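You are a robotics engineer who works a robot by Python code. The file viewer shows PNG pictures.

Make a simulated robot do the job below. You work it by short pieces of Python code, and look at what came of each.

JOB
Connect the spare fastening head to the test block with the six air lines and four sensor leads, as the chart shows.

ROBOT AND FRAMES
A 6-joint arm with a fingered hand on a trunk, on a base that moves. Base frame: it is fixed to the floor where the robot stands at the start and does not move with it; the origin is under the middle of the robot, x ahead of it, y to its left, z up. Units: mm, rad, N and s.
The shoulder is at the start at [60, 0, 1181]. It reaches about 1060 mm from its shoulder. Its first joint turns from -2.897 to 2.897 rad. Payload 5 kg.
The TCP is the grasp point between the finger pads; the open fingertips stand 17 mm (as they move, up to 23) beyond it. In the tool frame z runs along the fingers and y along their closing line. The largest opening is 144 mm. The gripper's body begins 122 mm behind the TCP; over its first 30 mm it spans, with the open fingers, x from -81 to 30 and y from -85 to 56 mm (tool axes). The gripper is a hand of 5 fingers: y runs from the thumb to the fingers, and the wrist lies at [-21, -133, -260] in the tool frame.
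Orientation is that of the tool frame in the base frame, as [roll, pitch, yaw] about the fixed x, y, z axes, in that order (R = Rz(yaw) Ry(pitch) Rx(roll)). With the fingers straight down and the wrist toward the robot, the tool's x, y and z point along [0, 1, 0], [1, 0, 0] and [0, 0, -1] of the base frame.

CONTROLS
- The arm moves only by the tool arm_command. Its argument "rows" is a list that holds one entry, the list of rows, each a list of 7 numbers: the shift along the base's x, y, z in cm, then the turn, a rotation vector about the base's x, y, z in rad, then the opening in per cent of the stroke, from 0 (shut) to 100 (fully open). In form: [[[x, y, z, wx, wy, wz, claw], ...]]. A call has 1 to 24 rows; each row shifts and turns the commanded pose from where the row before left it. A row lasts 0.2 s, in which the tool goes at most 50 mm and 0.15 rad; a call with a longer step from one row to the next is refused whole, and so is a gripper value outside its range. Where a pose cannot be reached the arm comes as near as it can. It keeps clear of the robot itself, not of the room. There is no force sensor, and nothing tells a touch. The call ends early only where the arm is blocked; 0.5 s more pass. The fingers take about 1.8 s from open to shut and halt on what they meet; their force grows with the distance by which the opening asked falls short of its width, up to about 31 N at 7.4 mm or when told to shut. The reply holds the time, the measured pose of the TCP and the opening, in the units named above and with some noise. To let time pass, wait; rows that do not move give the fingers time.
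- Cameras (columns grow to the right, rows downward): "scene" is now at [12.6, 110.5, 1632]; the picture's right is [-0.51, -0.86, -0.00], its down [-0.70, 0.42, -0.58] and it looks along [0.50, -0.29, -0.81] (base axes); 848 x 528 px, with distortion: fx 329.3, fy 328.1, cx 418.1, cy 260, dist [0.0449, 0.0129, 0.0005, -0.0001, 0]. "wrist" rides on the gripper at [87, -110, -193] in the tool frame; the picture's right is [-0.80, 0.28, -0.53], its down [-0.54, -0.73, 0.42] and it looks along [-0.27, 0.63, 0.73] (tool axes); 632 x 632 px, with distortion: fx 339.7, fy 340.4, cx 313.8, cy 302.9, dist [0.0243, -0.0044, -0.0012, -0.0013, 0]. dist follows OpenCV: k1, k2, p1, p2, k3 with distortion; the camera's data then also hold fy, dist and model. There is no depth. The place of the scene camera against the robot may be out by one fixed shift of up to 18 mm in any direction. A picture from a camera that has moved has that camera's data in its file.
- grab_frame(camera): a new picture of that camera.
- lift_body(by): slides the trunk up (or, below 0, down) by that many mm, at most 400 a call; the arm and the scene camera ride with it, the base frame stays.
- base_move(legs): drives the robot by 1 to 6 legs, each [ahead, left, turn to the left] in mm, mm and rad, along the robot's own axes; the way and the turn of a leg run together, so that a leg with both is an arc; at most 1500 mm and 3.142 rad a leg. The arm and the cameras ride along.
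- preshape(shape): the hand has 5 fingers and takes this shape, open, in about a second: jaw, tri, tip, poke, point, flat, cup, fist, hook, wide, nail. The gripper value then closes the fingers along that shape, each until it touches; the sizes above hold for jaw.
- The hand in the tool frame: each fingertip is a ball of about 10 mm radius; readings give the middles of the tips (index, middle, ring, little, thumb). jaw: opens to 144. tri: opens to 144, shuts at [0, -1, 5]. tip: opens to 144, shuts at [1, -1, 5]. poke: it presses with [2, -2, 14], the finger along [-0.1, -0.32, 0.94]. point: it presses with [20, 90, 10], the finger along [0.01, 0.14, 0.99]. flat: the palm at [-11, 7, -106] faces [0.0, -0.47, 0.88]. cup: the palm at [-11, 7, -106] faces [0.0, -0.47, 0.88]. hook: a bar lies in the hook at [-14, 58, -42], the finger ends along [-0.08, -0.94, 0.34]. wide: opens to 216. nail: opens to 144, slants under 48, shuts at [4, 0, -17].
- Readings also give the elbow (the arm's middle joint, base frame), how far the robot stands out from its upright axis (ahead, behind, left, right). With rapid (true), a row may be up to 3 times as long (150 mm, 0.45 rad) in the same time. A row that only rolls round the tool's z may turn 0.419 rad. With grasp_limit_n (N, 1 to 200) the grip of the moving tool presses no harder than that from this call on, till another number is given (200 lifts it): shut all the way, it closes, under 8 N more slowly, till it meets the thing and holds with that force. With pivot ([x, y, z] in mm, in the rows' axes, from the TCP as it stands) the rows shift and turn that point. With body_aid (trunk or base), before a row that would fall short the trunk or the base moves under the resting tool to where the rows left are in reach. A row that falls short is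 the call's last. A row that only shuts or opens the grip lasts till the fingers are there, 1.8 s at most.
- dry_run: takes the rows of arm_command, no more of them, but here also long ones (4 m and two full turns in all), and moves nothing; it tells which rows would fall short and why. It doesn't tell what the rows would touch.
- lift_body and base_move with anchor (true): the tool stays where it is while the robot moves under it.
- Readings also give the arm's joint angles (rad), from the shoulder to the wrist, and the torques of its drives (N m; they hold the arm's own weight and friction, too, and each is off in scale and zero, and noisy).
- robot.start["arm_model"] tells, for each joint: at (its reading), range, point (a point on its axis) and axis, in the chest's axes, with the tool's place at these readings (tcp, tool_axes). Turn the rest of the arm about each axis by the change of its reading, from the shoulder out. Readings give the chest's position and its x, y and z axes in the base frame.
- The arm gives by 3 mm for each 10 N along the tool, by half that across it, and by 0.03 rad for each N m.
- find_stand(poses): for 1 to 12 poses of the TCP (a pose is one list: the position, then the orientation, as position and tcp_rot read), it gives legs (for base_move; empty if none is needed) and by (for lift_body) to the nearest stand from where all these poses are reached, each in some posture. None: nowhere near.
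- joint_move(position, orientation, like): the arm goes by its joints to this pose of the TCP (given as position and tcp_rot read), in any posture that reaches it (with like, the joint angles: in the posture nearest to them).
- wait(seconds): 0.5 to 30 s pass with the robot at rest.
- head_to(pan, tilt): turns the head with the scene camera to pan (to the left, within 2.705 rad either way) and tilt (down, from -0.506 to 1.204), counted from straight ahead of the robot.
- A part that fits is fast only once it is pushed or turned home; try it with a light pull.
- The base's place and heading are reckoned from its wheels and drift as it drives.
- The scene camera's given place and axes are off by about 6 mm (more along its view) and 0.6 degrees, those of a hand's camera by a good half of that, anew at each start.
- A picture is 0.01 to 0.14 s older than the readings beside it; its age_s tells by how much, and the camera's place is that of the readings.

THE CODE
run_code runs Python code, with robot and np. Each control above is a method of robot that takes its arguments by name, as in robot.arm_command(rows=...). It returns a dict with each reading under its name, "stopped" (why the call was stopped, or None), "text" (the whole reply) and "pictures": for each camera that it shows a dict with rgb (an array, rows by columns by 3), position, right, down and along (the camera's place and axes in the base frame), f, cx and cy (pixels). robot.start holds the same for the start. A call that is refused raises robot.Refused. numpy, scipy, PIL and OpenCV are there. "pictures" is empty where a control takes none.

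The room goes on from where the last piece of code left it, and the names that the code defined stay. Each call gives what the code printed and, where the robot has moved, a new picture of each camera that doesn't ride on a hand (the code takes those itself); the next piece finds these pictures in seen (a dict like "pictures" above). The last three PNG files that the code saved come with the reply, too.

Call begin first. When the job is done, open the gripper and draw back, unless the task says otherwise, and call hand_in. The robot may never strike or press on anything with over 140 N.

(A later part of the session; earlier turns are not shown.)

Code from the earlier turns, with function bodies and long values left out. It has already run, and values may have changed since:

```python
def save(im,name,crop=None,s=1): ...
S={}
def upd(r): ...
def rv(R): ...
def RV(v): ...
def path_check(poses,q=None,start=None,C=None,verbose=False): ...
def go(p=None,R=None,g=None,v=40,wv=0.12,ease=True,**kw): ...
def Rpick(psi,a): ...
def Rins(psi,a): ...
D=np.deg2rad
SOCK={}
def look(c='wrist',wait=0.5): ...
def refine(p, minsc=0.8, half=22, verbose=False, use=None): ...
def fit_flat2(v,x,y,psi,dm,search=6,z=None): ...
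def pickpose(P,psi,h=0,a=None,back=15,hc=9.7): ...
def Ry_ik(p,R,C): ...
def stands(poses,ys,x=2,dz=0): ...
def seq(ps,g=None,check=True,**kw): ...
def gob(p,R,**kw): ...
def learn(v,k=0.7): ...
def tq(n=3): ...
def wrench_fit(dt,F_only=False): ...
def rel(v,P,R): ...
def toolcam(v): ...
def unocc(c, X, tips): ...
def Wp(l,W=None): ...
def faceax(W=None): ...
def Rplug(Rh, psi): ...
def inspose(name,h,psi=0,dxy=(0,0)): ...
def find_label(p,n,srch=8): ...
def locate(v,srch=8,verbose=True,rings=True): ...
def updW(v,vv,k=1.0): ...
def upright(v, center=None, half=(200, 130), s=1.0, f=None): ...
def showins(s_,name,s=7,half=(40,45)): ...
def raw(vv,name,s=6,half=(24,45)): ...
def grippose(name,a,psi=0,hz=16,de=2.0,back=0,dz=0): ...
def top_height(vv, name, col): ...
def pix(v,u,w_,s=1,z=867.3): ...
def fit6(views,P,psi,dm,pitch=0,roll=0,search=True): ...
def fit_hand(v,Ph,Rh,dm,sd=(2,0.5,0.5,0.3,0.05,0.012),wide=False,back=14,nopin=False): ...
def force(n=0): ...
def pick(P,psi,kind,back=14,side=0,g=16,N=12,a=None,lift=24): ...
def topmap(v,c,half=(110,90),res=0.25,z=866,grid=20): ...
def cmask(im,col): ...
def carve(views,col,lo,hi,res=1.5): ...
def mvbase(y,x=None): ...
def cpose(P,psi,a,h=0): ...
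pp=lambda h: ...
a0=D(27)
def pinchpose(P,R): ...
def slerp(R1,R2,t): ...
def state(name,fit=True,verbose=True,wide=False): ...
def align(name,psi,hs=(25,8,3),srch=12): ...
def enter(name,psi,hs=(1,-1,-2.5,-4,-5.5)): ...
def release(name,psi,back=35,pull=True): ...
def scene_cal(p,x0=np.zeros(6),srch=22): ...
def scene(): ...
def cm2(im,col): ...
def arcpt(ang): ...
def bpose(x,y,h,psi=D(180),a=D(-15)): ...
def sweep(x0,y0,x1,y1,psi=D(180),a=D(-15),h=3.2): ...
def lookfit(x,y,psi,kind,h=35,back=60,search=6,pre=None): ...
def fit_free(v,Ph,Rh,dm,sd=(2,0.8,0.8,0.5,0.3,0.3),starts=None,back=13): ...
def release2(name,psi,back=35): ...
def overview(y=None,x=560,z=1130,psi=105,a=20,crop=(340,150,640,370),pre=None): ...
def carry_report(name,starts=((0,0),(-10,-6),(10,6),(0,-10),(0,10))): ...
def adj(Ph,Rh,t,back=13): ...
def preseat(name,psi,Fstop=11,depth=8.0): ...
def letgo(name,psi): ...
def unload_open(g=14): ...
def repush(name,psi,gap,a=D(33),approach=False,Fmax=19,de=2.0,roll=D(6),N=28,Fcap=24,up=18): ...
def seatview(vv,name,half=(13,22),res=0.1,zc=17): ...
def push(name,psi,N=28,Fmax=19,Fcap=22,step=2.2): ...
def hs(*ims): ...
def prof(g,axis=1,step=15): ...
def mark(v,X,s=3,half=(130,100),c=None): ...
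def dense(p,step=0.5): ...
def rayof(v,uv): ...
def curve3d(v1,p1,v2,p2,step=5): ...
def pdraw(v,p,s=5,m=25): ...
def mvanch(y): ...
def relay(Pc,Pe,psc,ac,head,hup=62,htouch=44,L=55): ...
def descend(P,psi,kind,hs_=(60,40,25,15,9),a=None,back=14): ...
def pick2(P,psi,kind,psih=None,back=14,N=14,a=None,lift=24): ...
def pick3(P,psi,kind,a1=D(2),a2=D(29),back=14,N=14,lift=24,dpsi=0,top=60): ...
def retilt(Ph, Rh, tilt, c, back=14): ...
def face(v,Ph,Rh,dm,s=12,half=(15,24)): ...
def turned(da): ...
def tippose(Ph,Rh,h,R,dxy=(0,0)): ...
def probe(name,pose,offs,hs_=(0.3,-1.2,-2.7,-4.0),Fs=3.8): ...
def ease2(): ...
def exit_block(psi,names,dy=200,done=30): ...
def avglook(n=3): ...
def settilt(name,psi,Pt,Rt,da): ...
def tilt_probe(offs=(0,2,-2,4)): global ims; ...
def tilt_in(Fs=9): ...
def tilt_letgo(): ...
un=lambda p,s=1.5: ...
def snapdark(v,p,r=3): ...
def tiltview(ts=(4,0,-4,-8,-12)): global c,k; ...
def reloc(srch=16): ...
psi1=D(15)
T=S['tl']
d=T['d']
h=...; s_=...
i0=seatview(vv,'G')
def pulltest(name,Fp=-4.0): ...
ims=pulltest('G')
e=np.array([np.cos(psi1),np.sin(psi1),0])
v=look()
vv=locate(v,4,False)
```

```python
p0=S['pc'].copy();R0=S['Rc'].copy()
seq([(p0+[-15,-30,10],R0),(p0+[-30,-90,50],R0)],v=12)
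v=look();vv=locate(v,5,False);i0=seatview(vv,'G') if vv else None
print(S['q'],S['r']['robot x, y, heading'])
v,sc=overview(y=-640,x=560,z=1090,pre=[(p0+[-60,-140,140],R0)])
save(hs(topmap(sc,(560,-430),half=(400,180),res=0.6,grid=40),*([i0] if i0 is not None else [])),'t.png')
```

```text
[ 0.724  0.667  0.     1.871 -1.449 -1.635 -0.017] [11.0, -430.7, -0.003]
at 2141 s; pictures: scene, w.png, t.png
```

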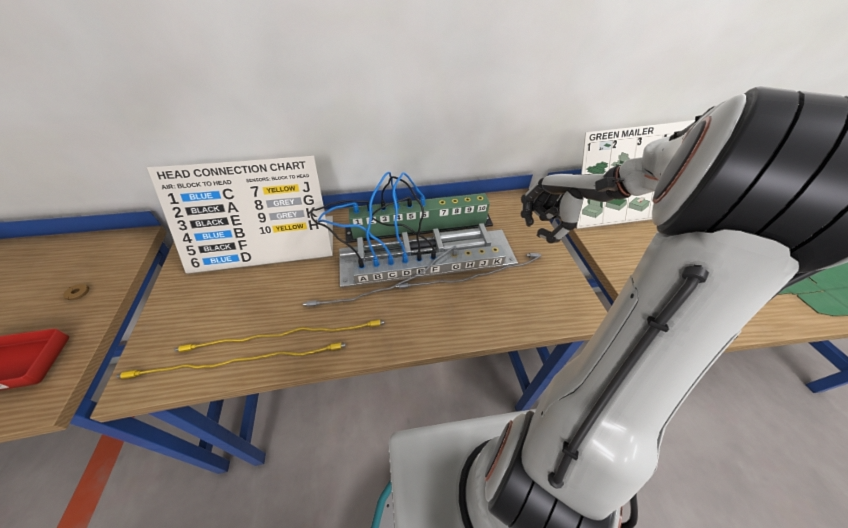

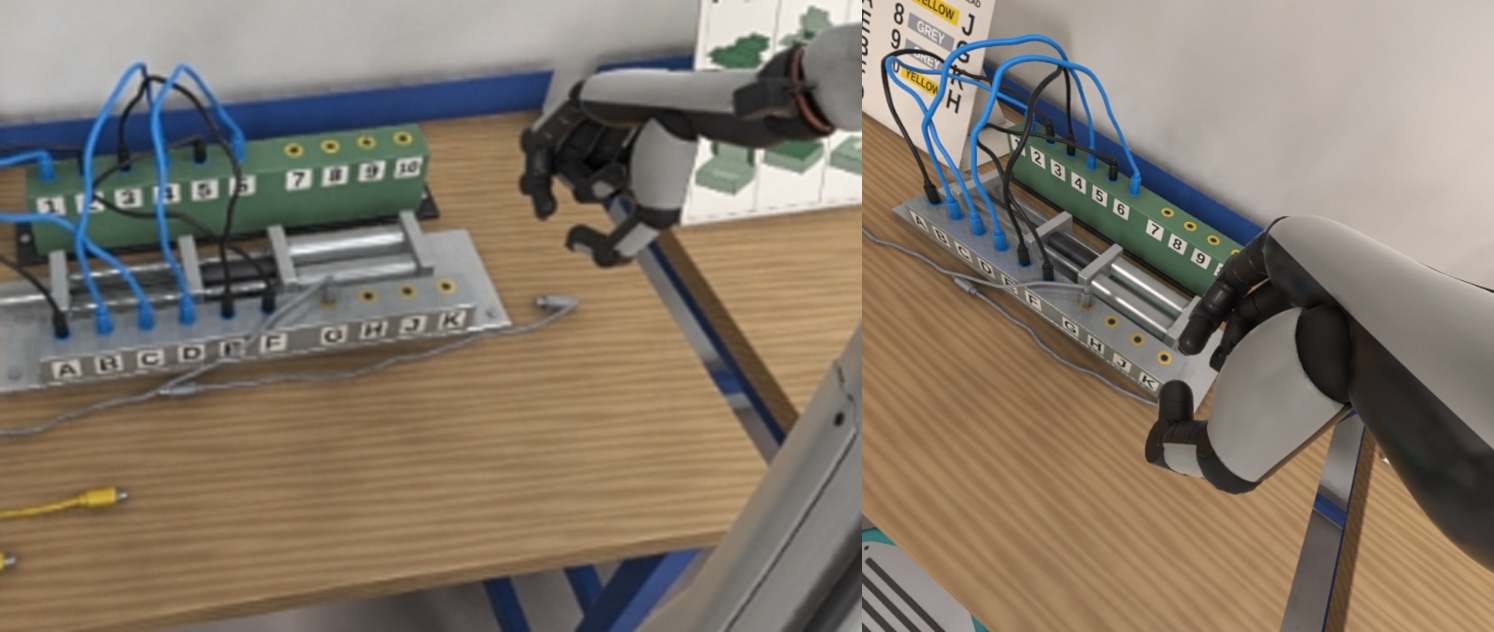

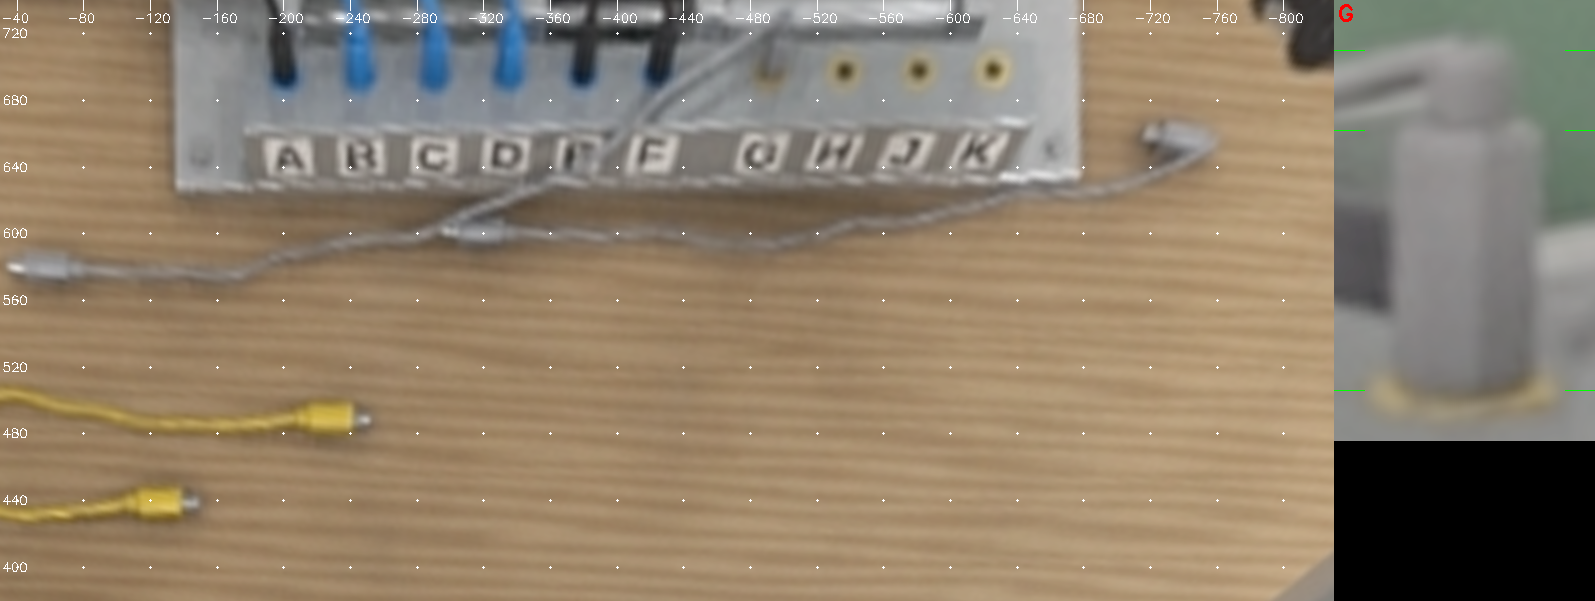

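```python
go(g=2,grasp_limit_n=3);v=look();print(v['tips'])
for (x,y) in ((617,-560),(612,-520)):
    p,R=bpose(x,y,3.2,D(180),D(-38));print(x,y,(p+v['tips']@R.T).round(0),p+R@[87,-110,-193])
print(SOCK['G'],SOCK['K'])
stands([bpose(617,-560,35,D(180),D(-38)),bpose(617,-560,3,D(180),D(-38)),bpose(440,-560,3,D(180),D(-38))],[-330,-430,-530,-630])
print(path_check([bpose(560,-600,120,D(180),D(-38)),bpose(617,-560,35,D(180),D(-38)),bpose(617,-560,3,D(180),D(-38)),bpose(440,-560,3,D(180),D(-38))],verbose=True))
```

```text
[[  5.2  12.1 -15.6]
 [-12.5  -6.3 -67.2]
 [-35.1 -10.3 -79.3]
 [-51.1 -11.9 -88.4]
 [  2.5 -12.6 -18.1]]
617 -560 [[ 616. -547.  872.]
 [ 598. -566.  923.]
 [ 609. -570.  947.]
 [ 616. -571.  964.]
 [ 617. -572.  875.]] [ 442.616 -669.2    961.038]
612 -520 [[ 611. -507.  872.]
 [ 593. -526.  923.]
 [ 604. -530.  947.]
 [ 611. -531.  964.]
 [ 612. -532.  875.]] [ 437.616 -629.2    961.038]
[ 659.027 -478.614  910.959] [ 660.191 -604.609  910.959]
-330 [(0.86, 107), (0.88, 105), (0.47, 118)] [ 0.975  0.639  0.     2.1   -1.77  -1.244 -0.125]
-430 [(0.64, 105), (0.66, 103), (0.23, 109)] [ 0.819  0.537  0.     2.337 -1.6   -1.118 -0.285]
-530 [(0.49, 94), (0.51, 93), (0.04, 93)] [ 0.586  0.467  0.     2.521 -1.319 -1.036 -0.439]
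-630 [(0.41, 82), (0.43, 82), (-0.07, 81)] [ 0.253  0.432  0.     2.632 -0.929 -1.006 -0.554]
[ 0.7    0.417  0.     2.027 -1.706 -1.269  0.253] 0.54 118.1 0.0
[ 0.563  0.643  0.     1.937 -1.588 -1.113  0.093] 0.63 105.4 0.0
[ 0.563  0.717  0.     1.919 -1.556 -1.094  0.022] 0.65 103.2 0.0
[ 0.831  0.527  0.     2.346 -1.612 -1.122 -0.285] 0.22 109.8 0.0
{'q': array([ 0.831,  0.527,  0.   ,  2.346, -1.612, -1.122, -0.285]), 'margin': np.float64(0.22), 'smin': np.float64(103.2), 'err': np.float64(0.0), 'jump': np.float64(0.12)}
at 2143 s; pictures: scene
```

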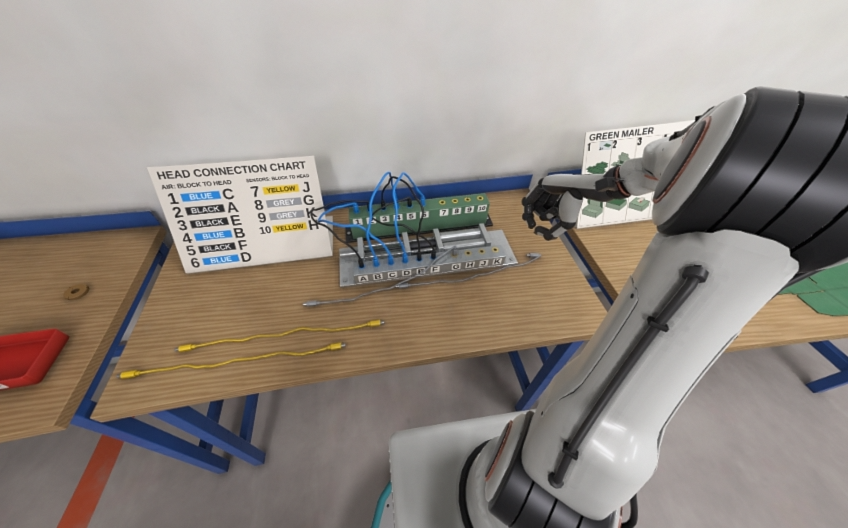

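```python
seq([bpose(560,-600,120,D(180),D(-38)),bpose(600,-560,50,D(180),D(-38))],g=2,v=25)
v=look();vv=locate(v,10);
if vv: updW(v,vv)
print(SOCK['G'],SOCK['K']);v=look();learn(v,1)
save(hs(topmap(v,(590,-560),half=(170,80),res=0.3,z=863),upright(v,s=1.3,half=(240,205))[0]),'w.png')
```

```text
loc 10 B C F rH rK [ 0.032  0.785  0.167  0.932 -0.242 -1.505] res 0.15
[ 658.874 -479.332  910.959] [ 660.227 -605.325  910.959]
at 2149 s; pictures: scene, w.png
```

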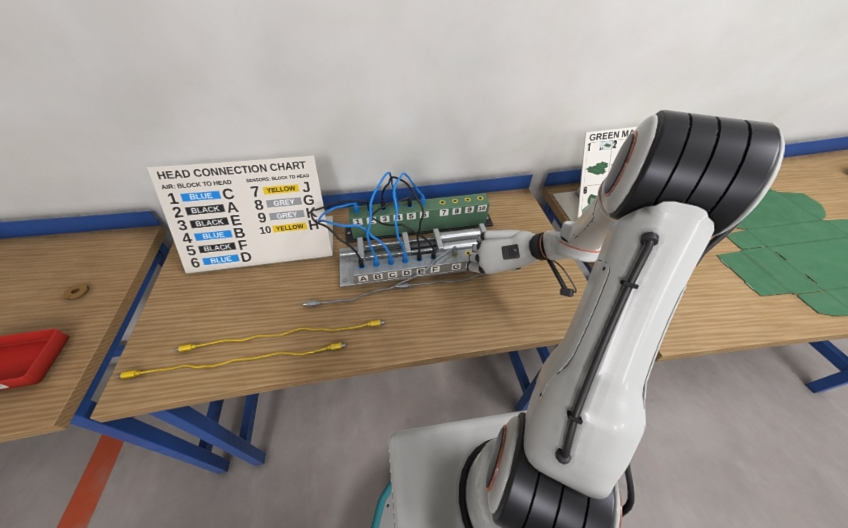

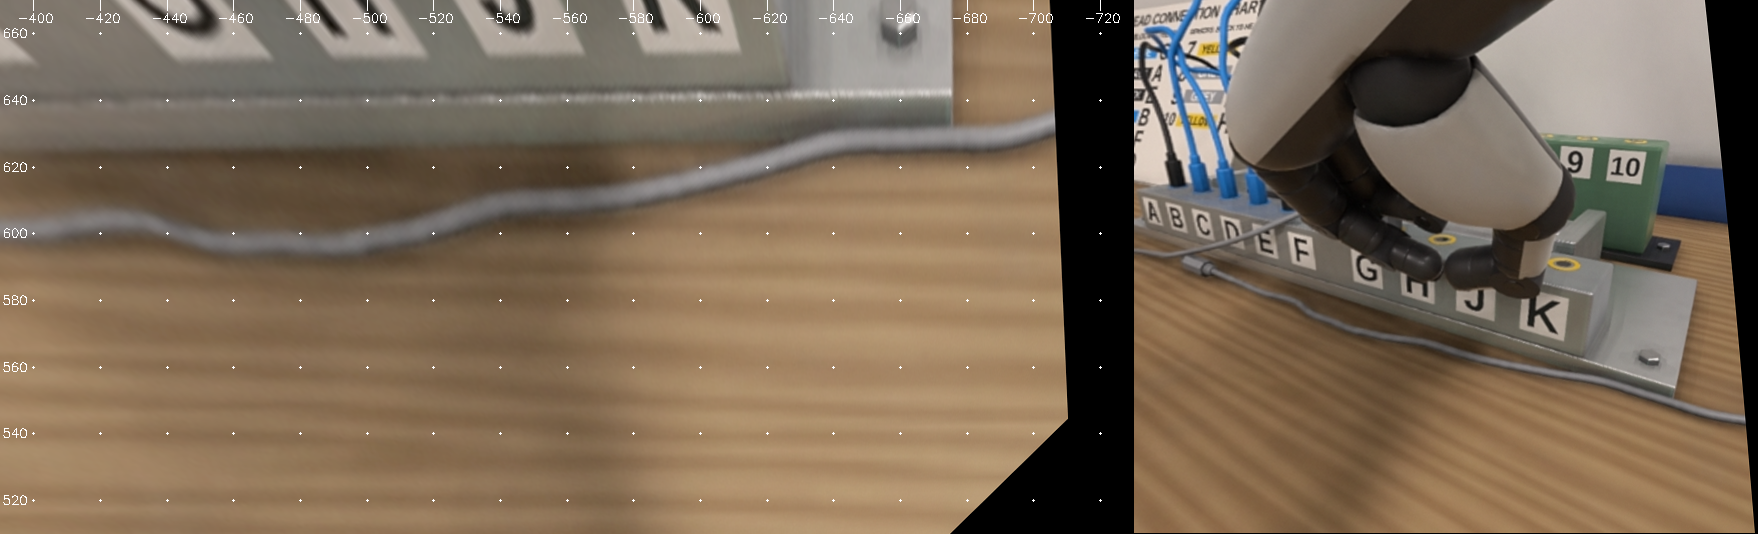

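```python
ok=sweep(616,-522,470,-522,a=D(-40));print(ok)
v=look();sc=scene()
save(hs(topmap(v,(540,-520),half=(250,130),res=0.45,z=863),upright(v,s=1.3,half=(240,205))[0]),'w.png')
```

```text
12 [ 0.2 -0.7 -0.2];7 [ 0.8  0.  -0.8];3.2 [ 1.2 -0.5  1.2];[ 3.2 -3.8  2.9]
True
at 2166 s; pictures: scene, w.png
```

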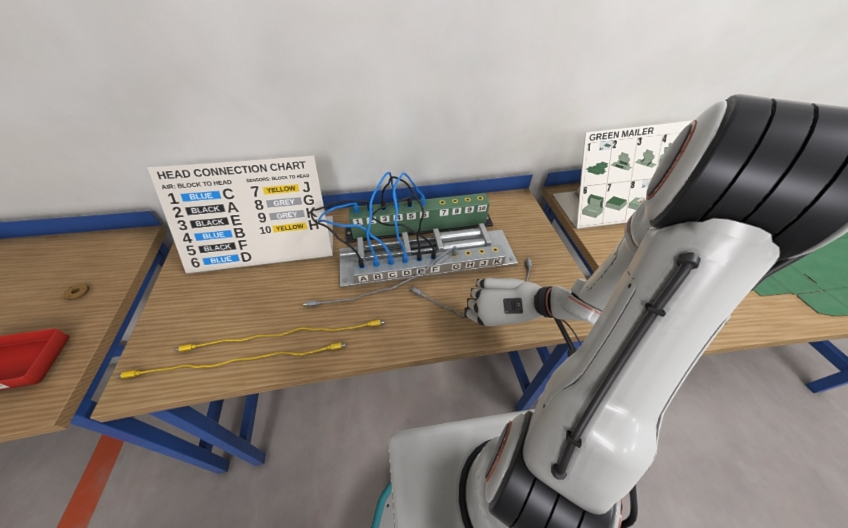

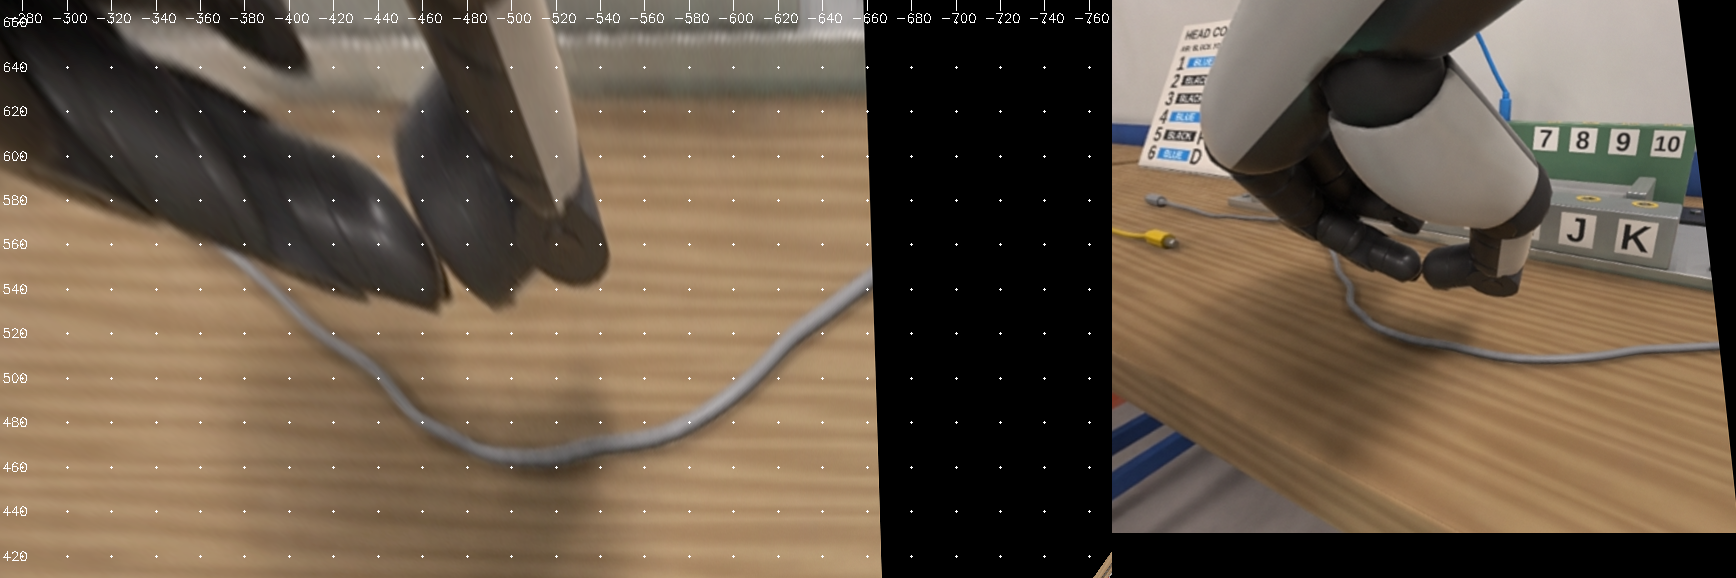

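```python
v,sc=overview(y=-640,x=520,z=1070,psi=150,a=0)
save(topmap(sc,(560,-430),half=(400,180),res=0.6,grid=40),'t.png')
```

```text
at 2169 s; pictures: scene, w.png, t.png
```

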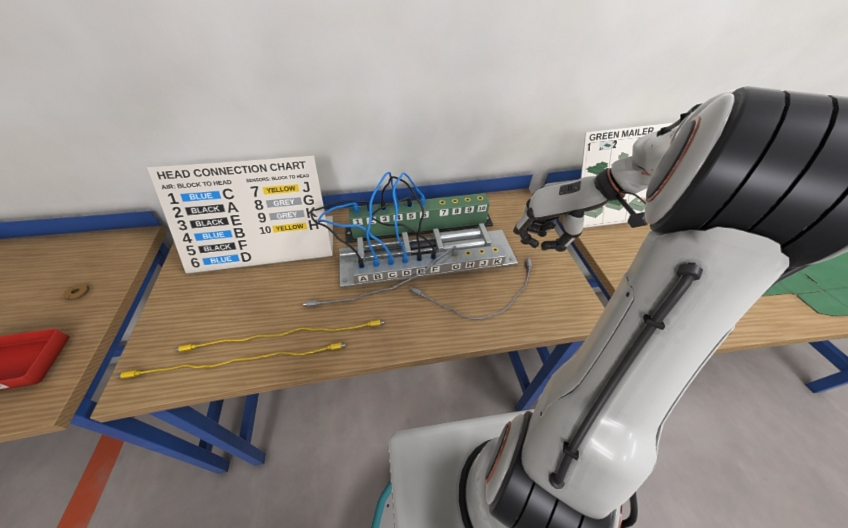

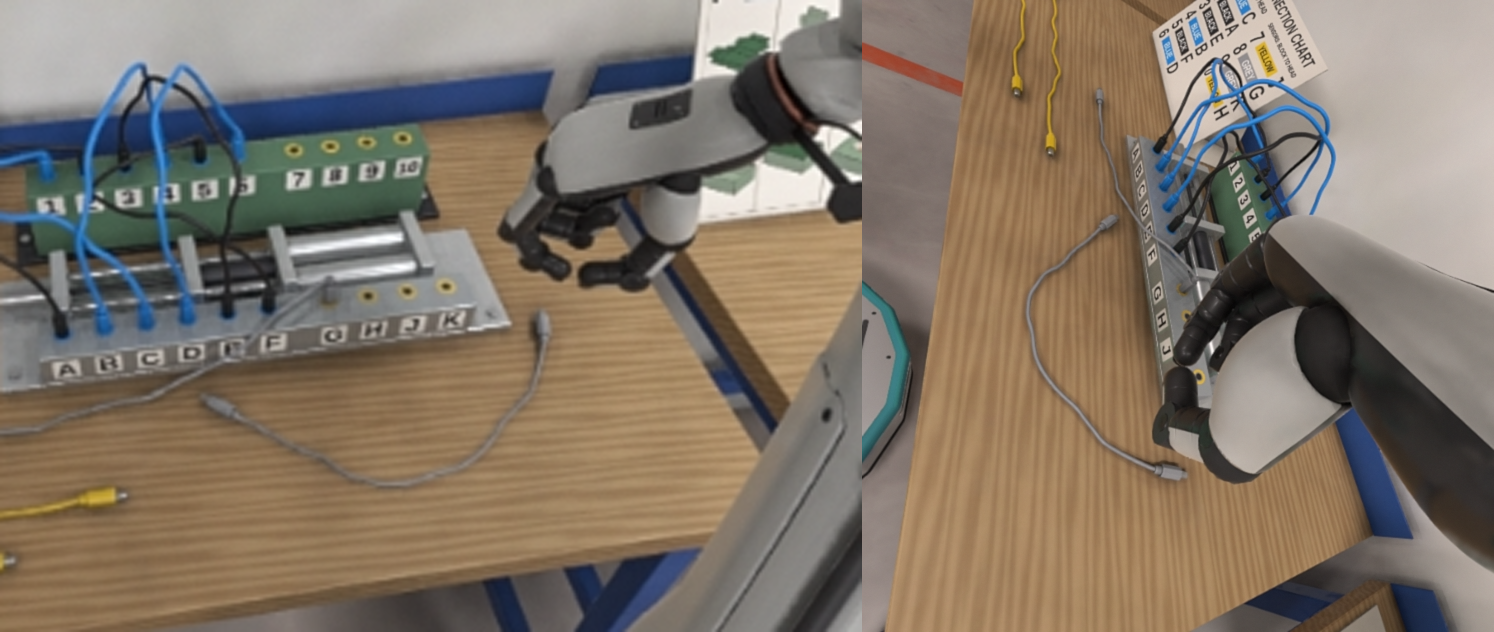

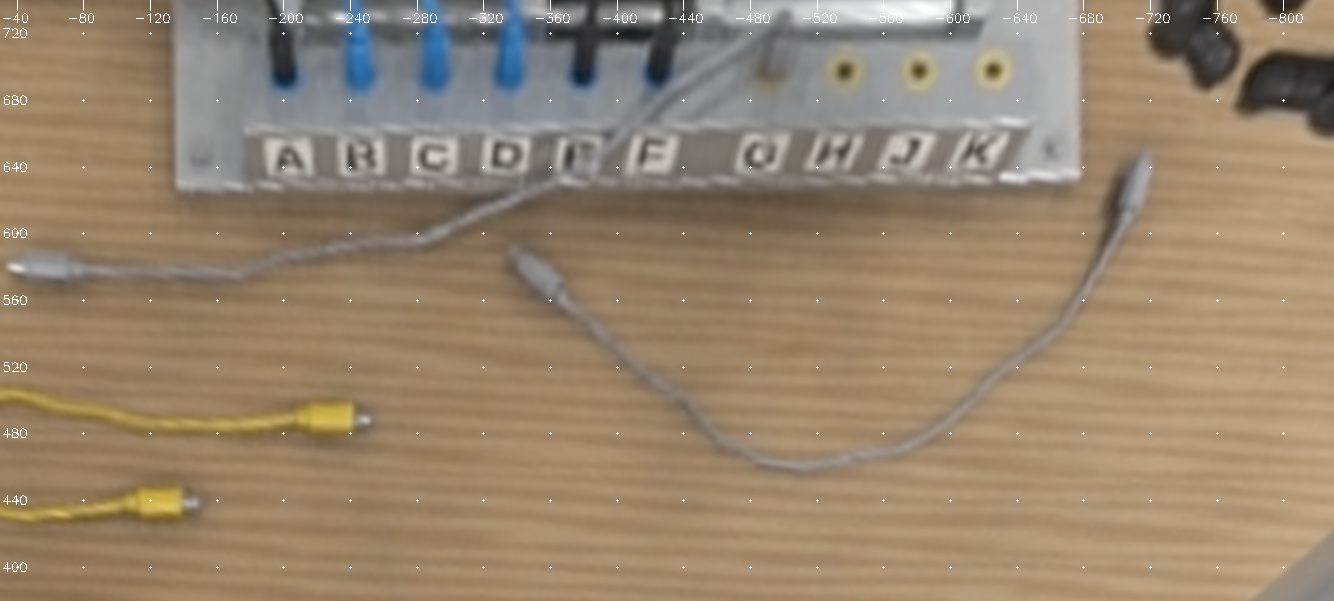

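```python
seq([bpose(540,-450,110,D(180),D(-40)),bpose(580,-390,50,D(180),D(-40))],g=2,v=25)
ok=sweep(590,-388,452,-368,a=D(-40));print(ok)
v,sc=overview(y=-640,x=520,z=1070,psi=150,a=0,pre=[bpose(470,-420,110,D(180),D(-30))])
save(topmap(sc,(560,-430),half=(400,180),res=0.6,grid=40),'t.png')
```

```text
Traceback (most recent call last):
  File "code232", line 2, in <module>
    ok=sweep(590,-388,452,-368,a=D(-40));print(ok)
  File "code79", line 5, in sweep
    c=path_check([bpose(x0,y0,35,psi,a),bpose(x0,y0,h,psi,a),bpose(x1,y1,h,psi,a)]);assert c['margin']>0.04 and c['smin']>20,c
                                                                                           ^^^^^^^^^^^^^^^^^^^^^^^^^^^^^^^^^
AssertionError: {'q': array([ 0.293,  0.447,  0.   ,  2.621, -0.935, -1.037, -0.585]), 'margin': np.float64(-0.06), 'smin': np.float64(83.6), 'err': np.float64(0.0), 'jump': np.float64(0.08)}
at 2173 s; pictures: scene
```

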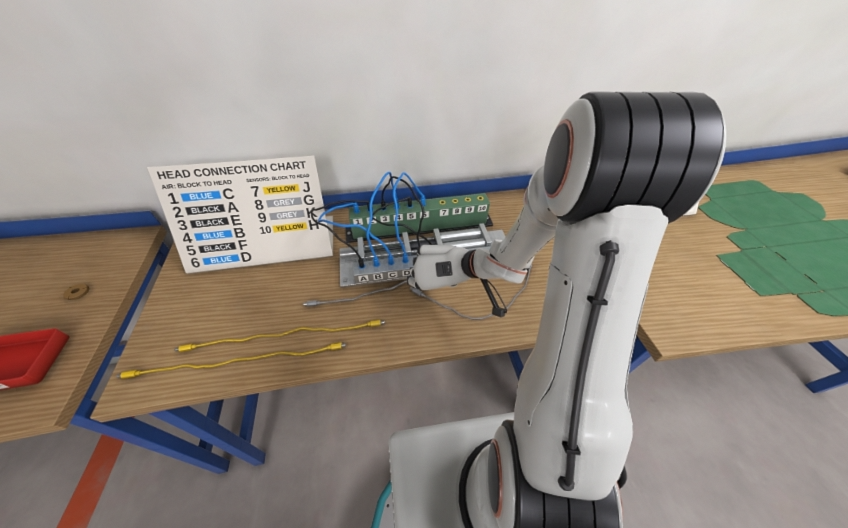

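```python
def sweep2(x0,y0,x1,y1,psi=D(180),a=D(-15),a2=D(-10),h=3.2):
    c=path_check([bpose(x0,y0,35,psi,a),bpose(x0,y0,h,psi,a),bpose(x1,y1,h,psi,a2)]);assert c['margin']>0.04 and c['smin']>20,c
    gob(*bpose(x0,y0,35,psi,a),g=2,v=20,grasp_limit_n=3);gob(*bpose(x0,y0,20,psi,a),v=8);v=look();learn(v,0.8);S['t0']=tq(1)
    for hh in (12,7,h):
        gob(*bpose(x0,y0,hh,psi,a),v=4);upd(robot.wait(seconds=0.5));F=force();print(hh,F.round(1),end=';')
        if F[2]>6: print('blocked');gob(*bpose(x0,y0,35,psi,a),v=8);return False
    for t in (0.33,0.67,1): gob(*bpose(x0+(x1-x0)*t,y0+(y1-y0)*t,h,psi,a+(a2-a)*t),v=5)
    gob(*bpose(x1,y1,35,psi,a2),v=8);return True
ok=sweep2(590,-388,452,-368,a=D(-40),a2=D(-12));print(ok)
v,sc=overview(y=-640,x=520,z=1070,psi=150,a=0,pre=[bpose(470,-420,110,D(180),D(-10))])
save(topmap(sc,(560,-430),half=(400,180),res=0.6,grid=40),'t.png')
```

```text
12 [ 1.8  0.7 -1.8];7 [1.4 0.4 0.1];3.2 [3.4 0.4 5.1];True
at 2194 s; pictures: scene, w.png, t.png
```

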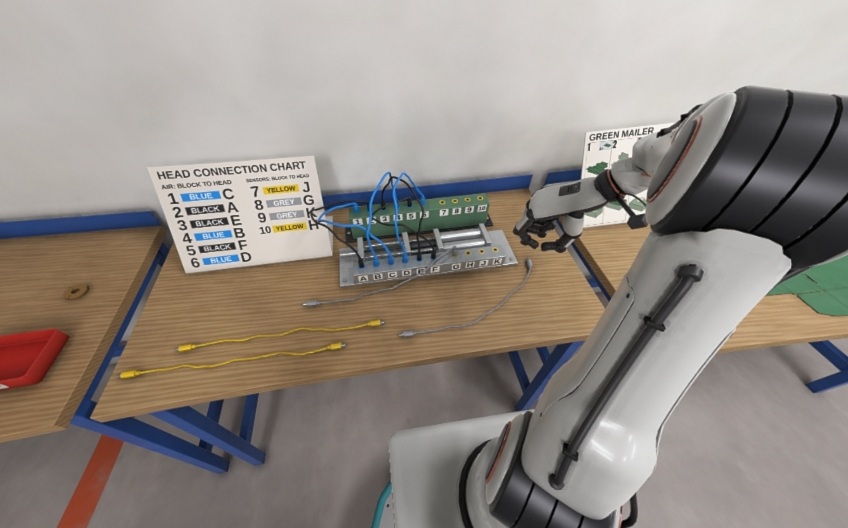

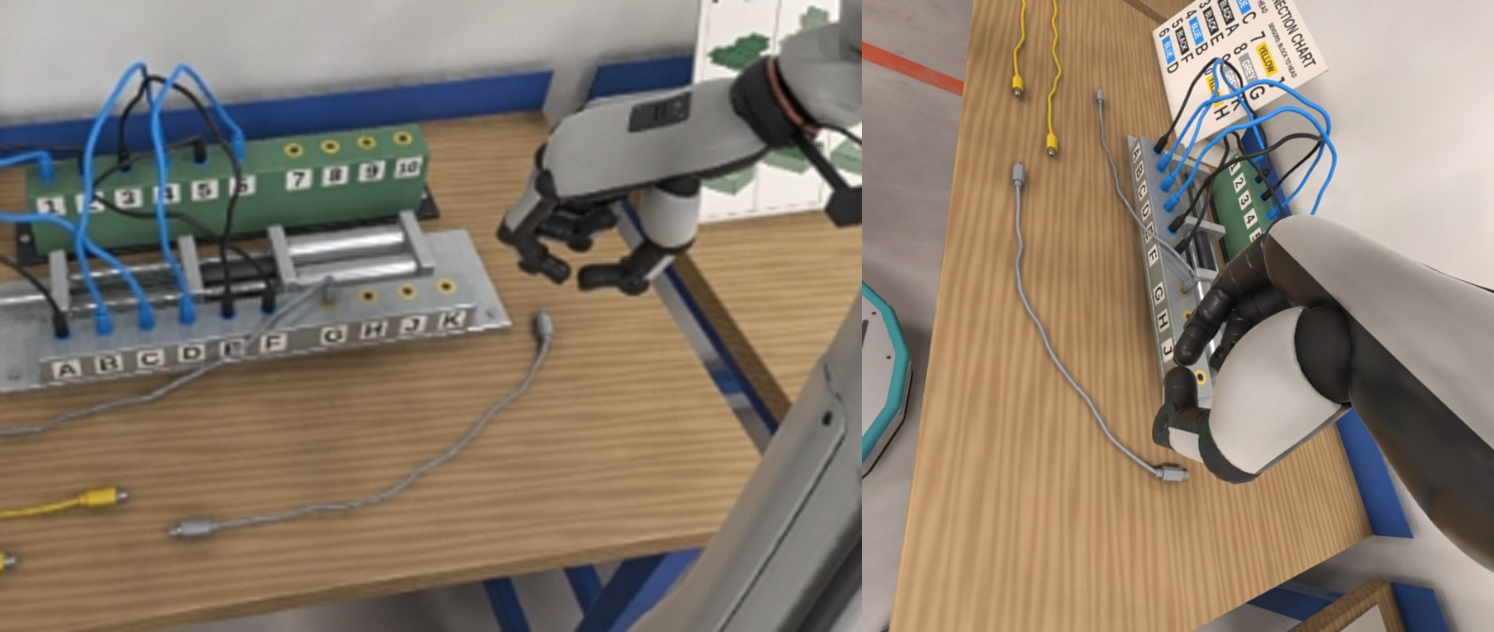

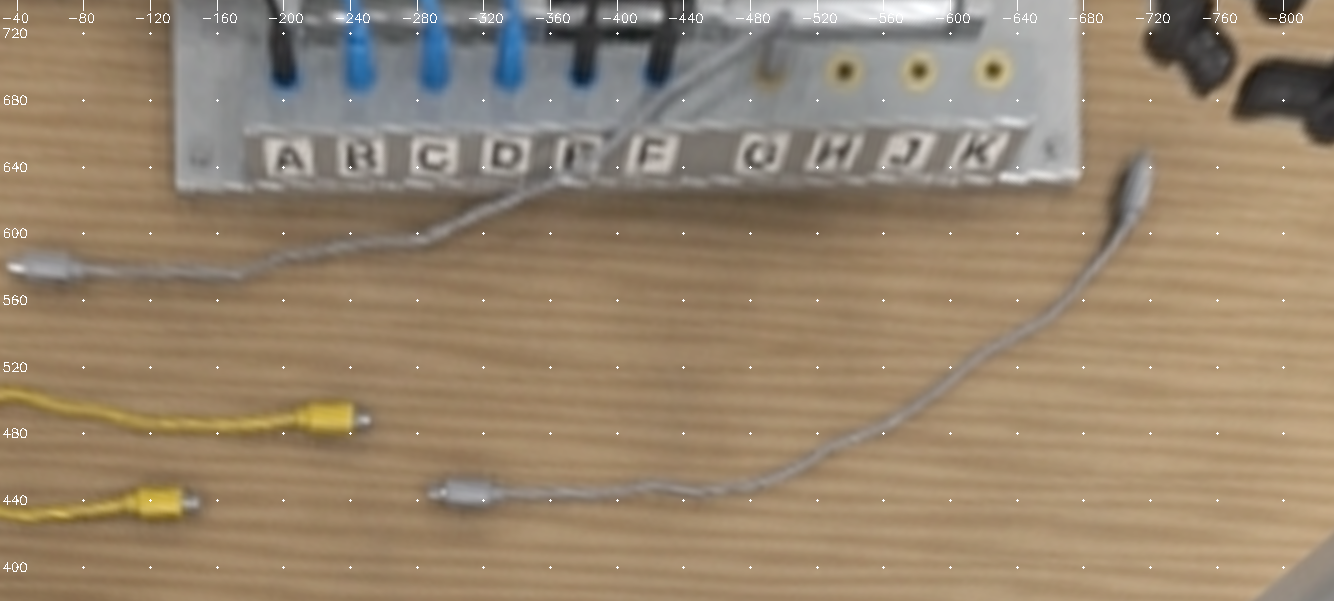

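```python
def Rl(psi,a,th): return RV([0,-D(th),0])@Rpick(D(psi),D(a))
def clear(poses,n=6):
    # how far the wrist and the camera stay in front of / right of the standing loops
    out=[]
    for (p0,R0),(p1,R1) in zip(poses[:-1],poses[1:]):
        w=rv(R1@R0.T);m=[]
        for t in np.linspace(0,1,n):
            p=p0+(p1-p0)*t;R=RV(w*t)@R0
            for c,r in (([-21,-133,-260],55),([87,-110,-193],30),([-25,-40,-140],60),([-45,40,-60],35)):
                x=p+R@c;m.append(np.linalg.norm([max(650-x[0],0),max(-440-x[1],0,x[1]+190),max(x[2]-1150,0)])-r)
        out.append(round(min(m)))
    return out
P=np.array([489,-240,867.3])
ps=[pickpose(P,D(267),60),pickpose(P,D(267),0),pickpose(P,D(267),40),pinchpose([480,-260,935],Rl(262,27,22)),pinchpose([485,-380,945],Rl(240,27,30)),pinchpose([510,-480,965],Rl(205,27,45)),pinchpose([570,-520,985],Rins(psi1,a0)),pinchpose([619,-531,990],Rins(psi1,a0))]
print(clear(ps));stands(ps,[-380,-430,-480])
print(path_check([pinchpose([470,-500,1070],Rpick(D(190),D(0))),pinchpose([440,-380,1040],Rpick(D(230),D(5))),pinchpose([460,-240,990],Rpick(D(262),D(15)))]+ps,verbose=True))
```

```text
[21, 21, 21, 59, 73, 79, 45]
-380 [(0.36, 90), (0.3, 90), (0.34, 91), (0.01, 117), (0.05, 124), (0.5, 116), (0.54, 128), (0.69, 122)] [ 0.706  0.659  0.     1.875 -1.398 -1.579 -0.181]
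-430 [(0.45, 82), (0.39, 82), (0.43, 82), (0.07, 113), (0.09, 123), (0.45, 113), (0.44, 130), (0.58, 126)] [ 0.627  0.604  0.     1.981 -1.349 -1.508 -0.249]
-480 [(0.55, 71), (0.49, 71), (0.53, 71), (0.12, 108), (0.12, 122), (0.41, 108), (0.35, 129), (0.49, 126)] [ 0.538  0.557  0.     2.072 -1.286 -1.442 -0.311]
[ 0.416  0.258  0.     1.907 -2.101 -1.679  1.278] 0.66 124.3 0.0
[ 0.003  0.333  0.     1.895 -2.245 -1.792  1.15 ] 0.62 121.8 0.0
[-0.448  0.641  0.     1.588 -2.356 -1.93   1.245] 0.51 101.4 0.0
[-0.532  0.916  0.     1.333 -2.423 -2.054  1.425] 0.44 84.3 0.0
[-0.532  1.026  0.     1.299 -2.482 -1.943  1.364] 0.38 84.1 0.0
[-0.532  0.951  0.     1.325 -2.445 -2.014  1.402] 0.42 84.6 0.0
[-0.538  0.606  0.     1.76  -2.799 -1.442  1.348] 0.06 114.6 0.0
[-0.204  0.397  0.     2.002 -2.778 -1.165  1.178] 0.08 124.4 0.0
[ 0.27   0.261  0.     2.137 -2.31  -0.989  0.716] 0.43 113.6 0.0
[ 0.682  0.528  0.     2.141 -1.368 -1.519 -0.337] 0.42 130.6 0.0
[ 0.635  0.592  0.     1.995 -1.355 -1.515 -0.25 ] 0.57 126.1 0.0
{'q': array([ 0.635,  0.592,  0.   ,  1.995, -1.355, -1.515, -0.25 ]), 'margin': np.float64(0.06), 'smin': np.float64(84.1), 'err': np.float64(0.0), 'jump': np.float64(0.17)}
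at 2194 s; pictures: none, as the robot has not moved
```

```python
P,psi,im=lookfit(489,-241,D(267),'sen',pre=[pinchpose([460,-500,1070],Rpick(D(190),D(0))),pinchpose([430,-380,1030],Rpick(D(230),D(0))),pinchpose([450,-240,980],Rpick(D(262),D(15)))],back=40)
save(hs(im,S['lv']['rgb']),'w.png')
```

```text
plug [ 488.611 -240.062  867.3  ] 270.0 116
at 2203 s; pictures: scene, w.png
```

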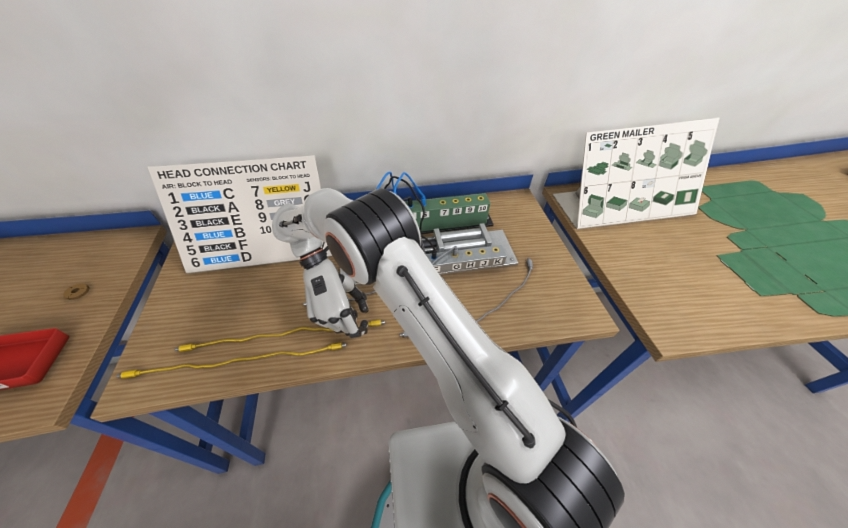

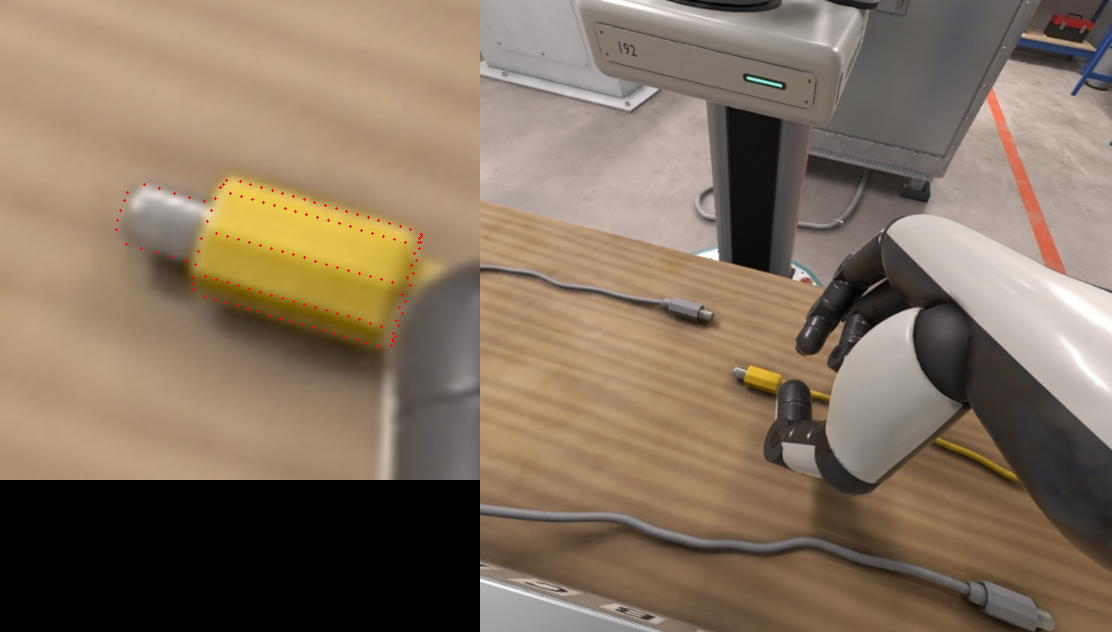

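```python
ok=pick3(P,psi,'sen',N=16);print(ok)
```

```text
h 8 [-0.5 -0.2  1.1] [ 0.3  0.1 -0.5] [ 488.8 -238.3  867.3] 270.2 105
 h 4 [-0.3  0.   0.9] [0.4 0.2 0.1] [ 488.3 -237.8  867.3] 270.6 111
 h 2 [-0.8 -0.3  0.9] [-0.  -0.2 -0.4] [ 488.1 -238.   867.3] 270.3 117
 h 0.7 [-0.7 -0.5  0.5] [0.4 0.3 0.4] [ 488.6 -238.2  867.3] 270.2 119
 h -0.6 [ 0.3 -0.7  1.3] [ 0.6 -0.5  1.3] [ 488.9 -238.8  867.3] 271.2 117
 h -2 [ 0.  -0.6  2.3] [-0.7 -0.4  4.7] [ 488.8 -238.4  867.3] 271.1 118
 shut 12.1 [  4.6  15.4 -16.6] [  2.9 -16.9 -18. ] [-0.8 -0.2  3.2]
  a 11 11.3 [-0.6  0.3  0.4] [0.3 0.8 1.3]
  a 20 9.6 [ 0.3 -0.1  2.3] [-0.3  1.   1. ]
  a 29 9.6 [-0.   0.2  1.9] [0.3 2.7 2.7]
 flat [ 486.721 -239.708  867.3  ] 267.2615272328181 111.31286067389783
 table fit [ 0.039  0.116 -0.086  2.097 -0.39   0.01 ] 141 [14.14   0.949 -6.939] [0.88  0.05  0.472]
 lifted 8.6 [  5.5  13.1 -16.6] [  3.4 -16.8 -18.2] [ 0.209  0.427 -0.402 -4.67  -1.486 -0.146] 128
True
at 2225 s; pictures: scene, a.png
```

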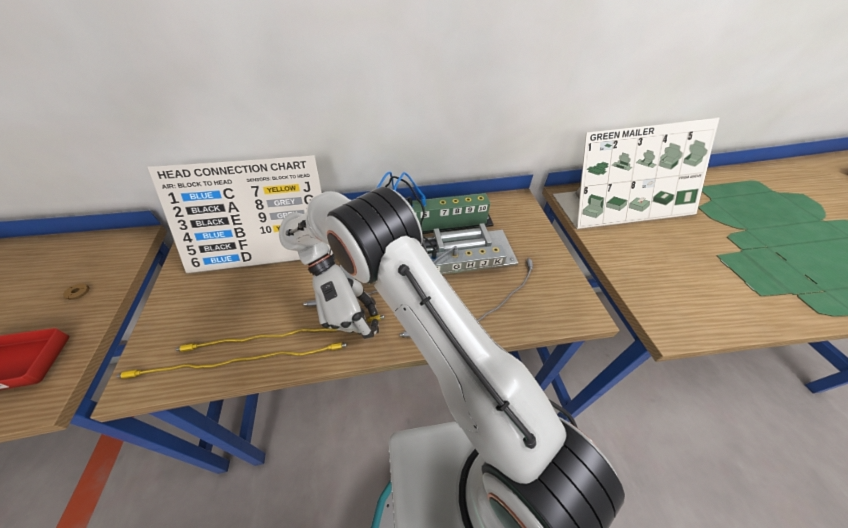

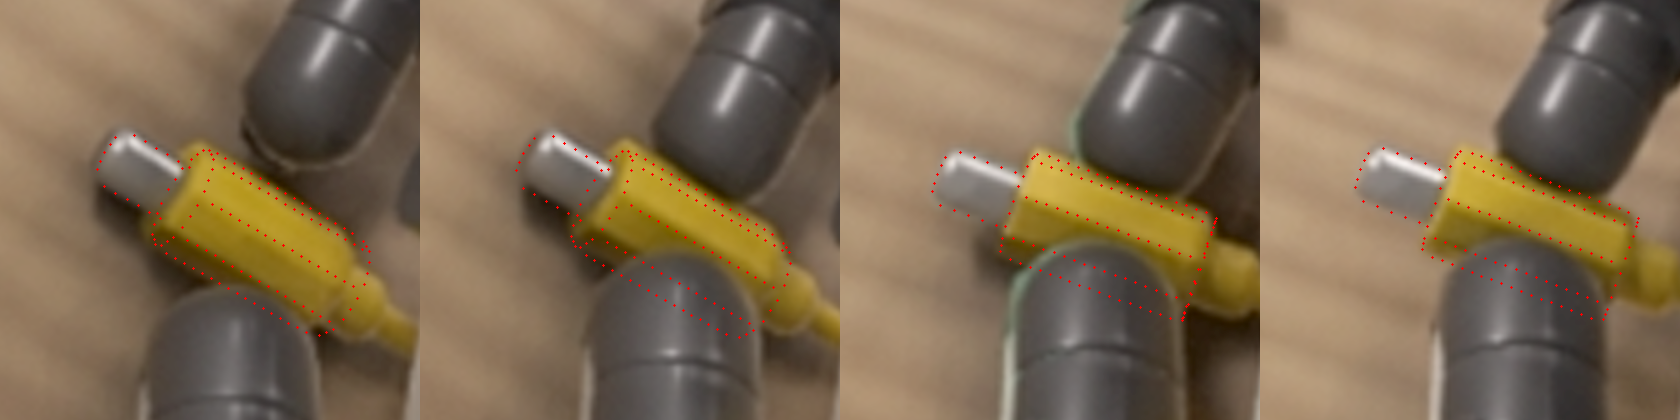

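```python
S['Ph0'],S['Rh0']=S['Ph'],S['Rh']
ps=[pinchpose([486,-240,915],Rl(268,29,6)),pinchpose([484,-270,930],Rl(260,29,15)),pinchpose([488,-380,935],Rl(238,29,22))]
print(clear(ps),path_check(ps))
seq(ps[:2],v=15);v1=look();seq(ps[2:],v=15);v2=look();sc=scene()
o=carry_report('H');print(o[0][0],o[0][2],o[0][3][:,0])
save(hs(v1['rgb'],v2['rgb']),'w.png')
```

```text
[23, 14] {'q': array([-0.178,  0.54 ,  0.   ,  1.847, -2.684, -1.374,  1.257]), 'margin': np.float64(0.16), 'smin': np.float64(90.8), 'err': np.float64(0.0), 'jump': np.float64(0.08)}
8.4 [  5.7  12.6 -16.9   3.7 -16.3 -18.2]
(0, 0) [ 0.2 -0.  -0.2  0.8 -1.7  0.9] 147.2
(-10, -6) [ 0.5 -0.1 -0.3  0.2 -5.6  2.9] 144.8
(10, 6) [ 0.3  0.5 -0.5  5.1  5.6  1.4] 124.4
(0, -10) [ 0.2 -0.  -0.2  1.   3.6 -1.9] 147.2
(0, 10) [ 0.1  0.4 -0.5  5.2 -0.7  4.7] 123.9
147.1684690999333 [14.61   0.41  -6.896] [0.905 0.037 0.424]
at 2232 s; pictures: scene, a.png, w.png
```

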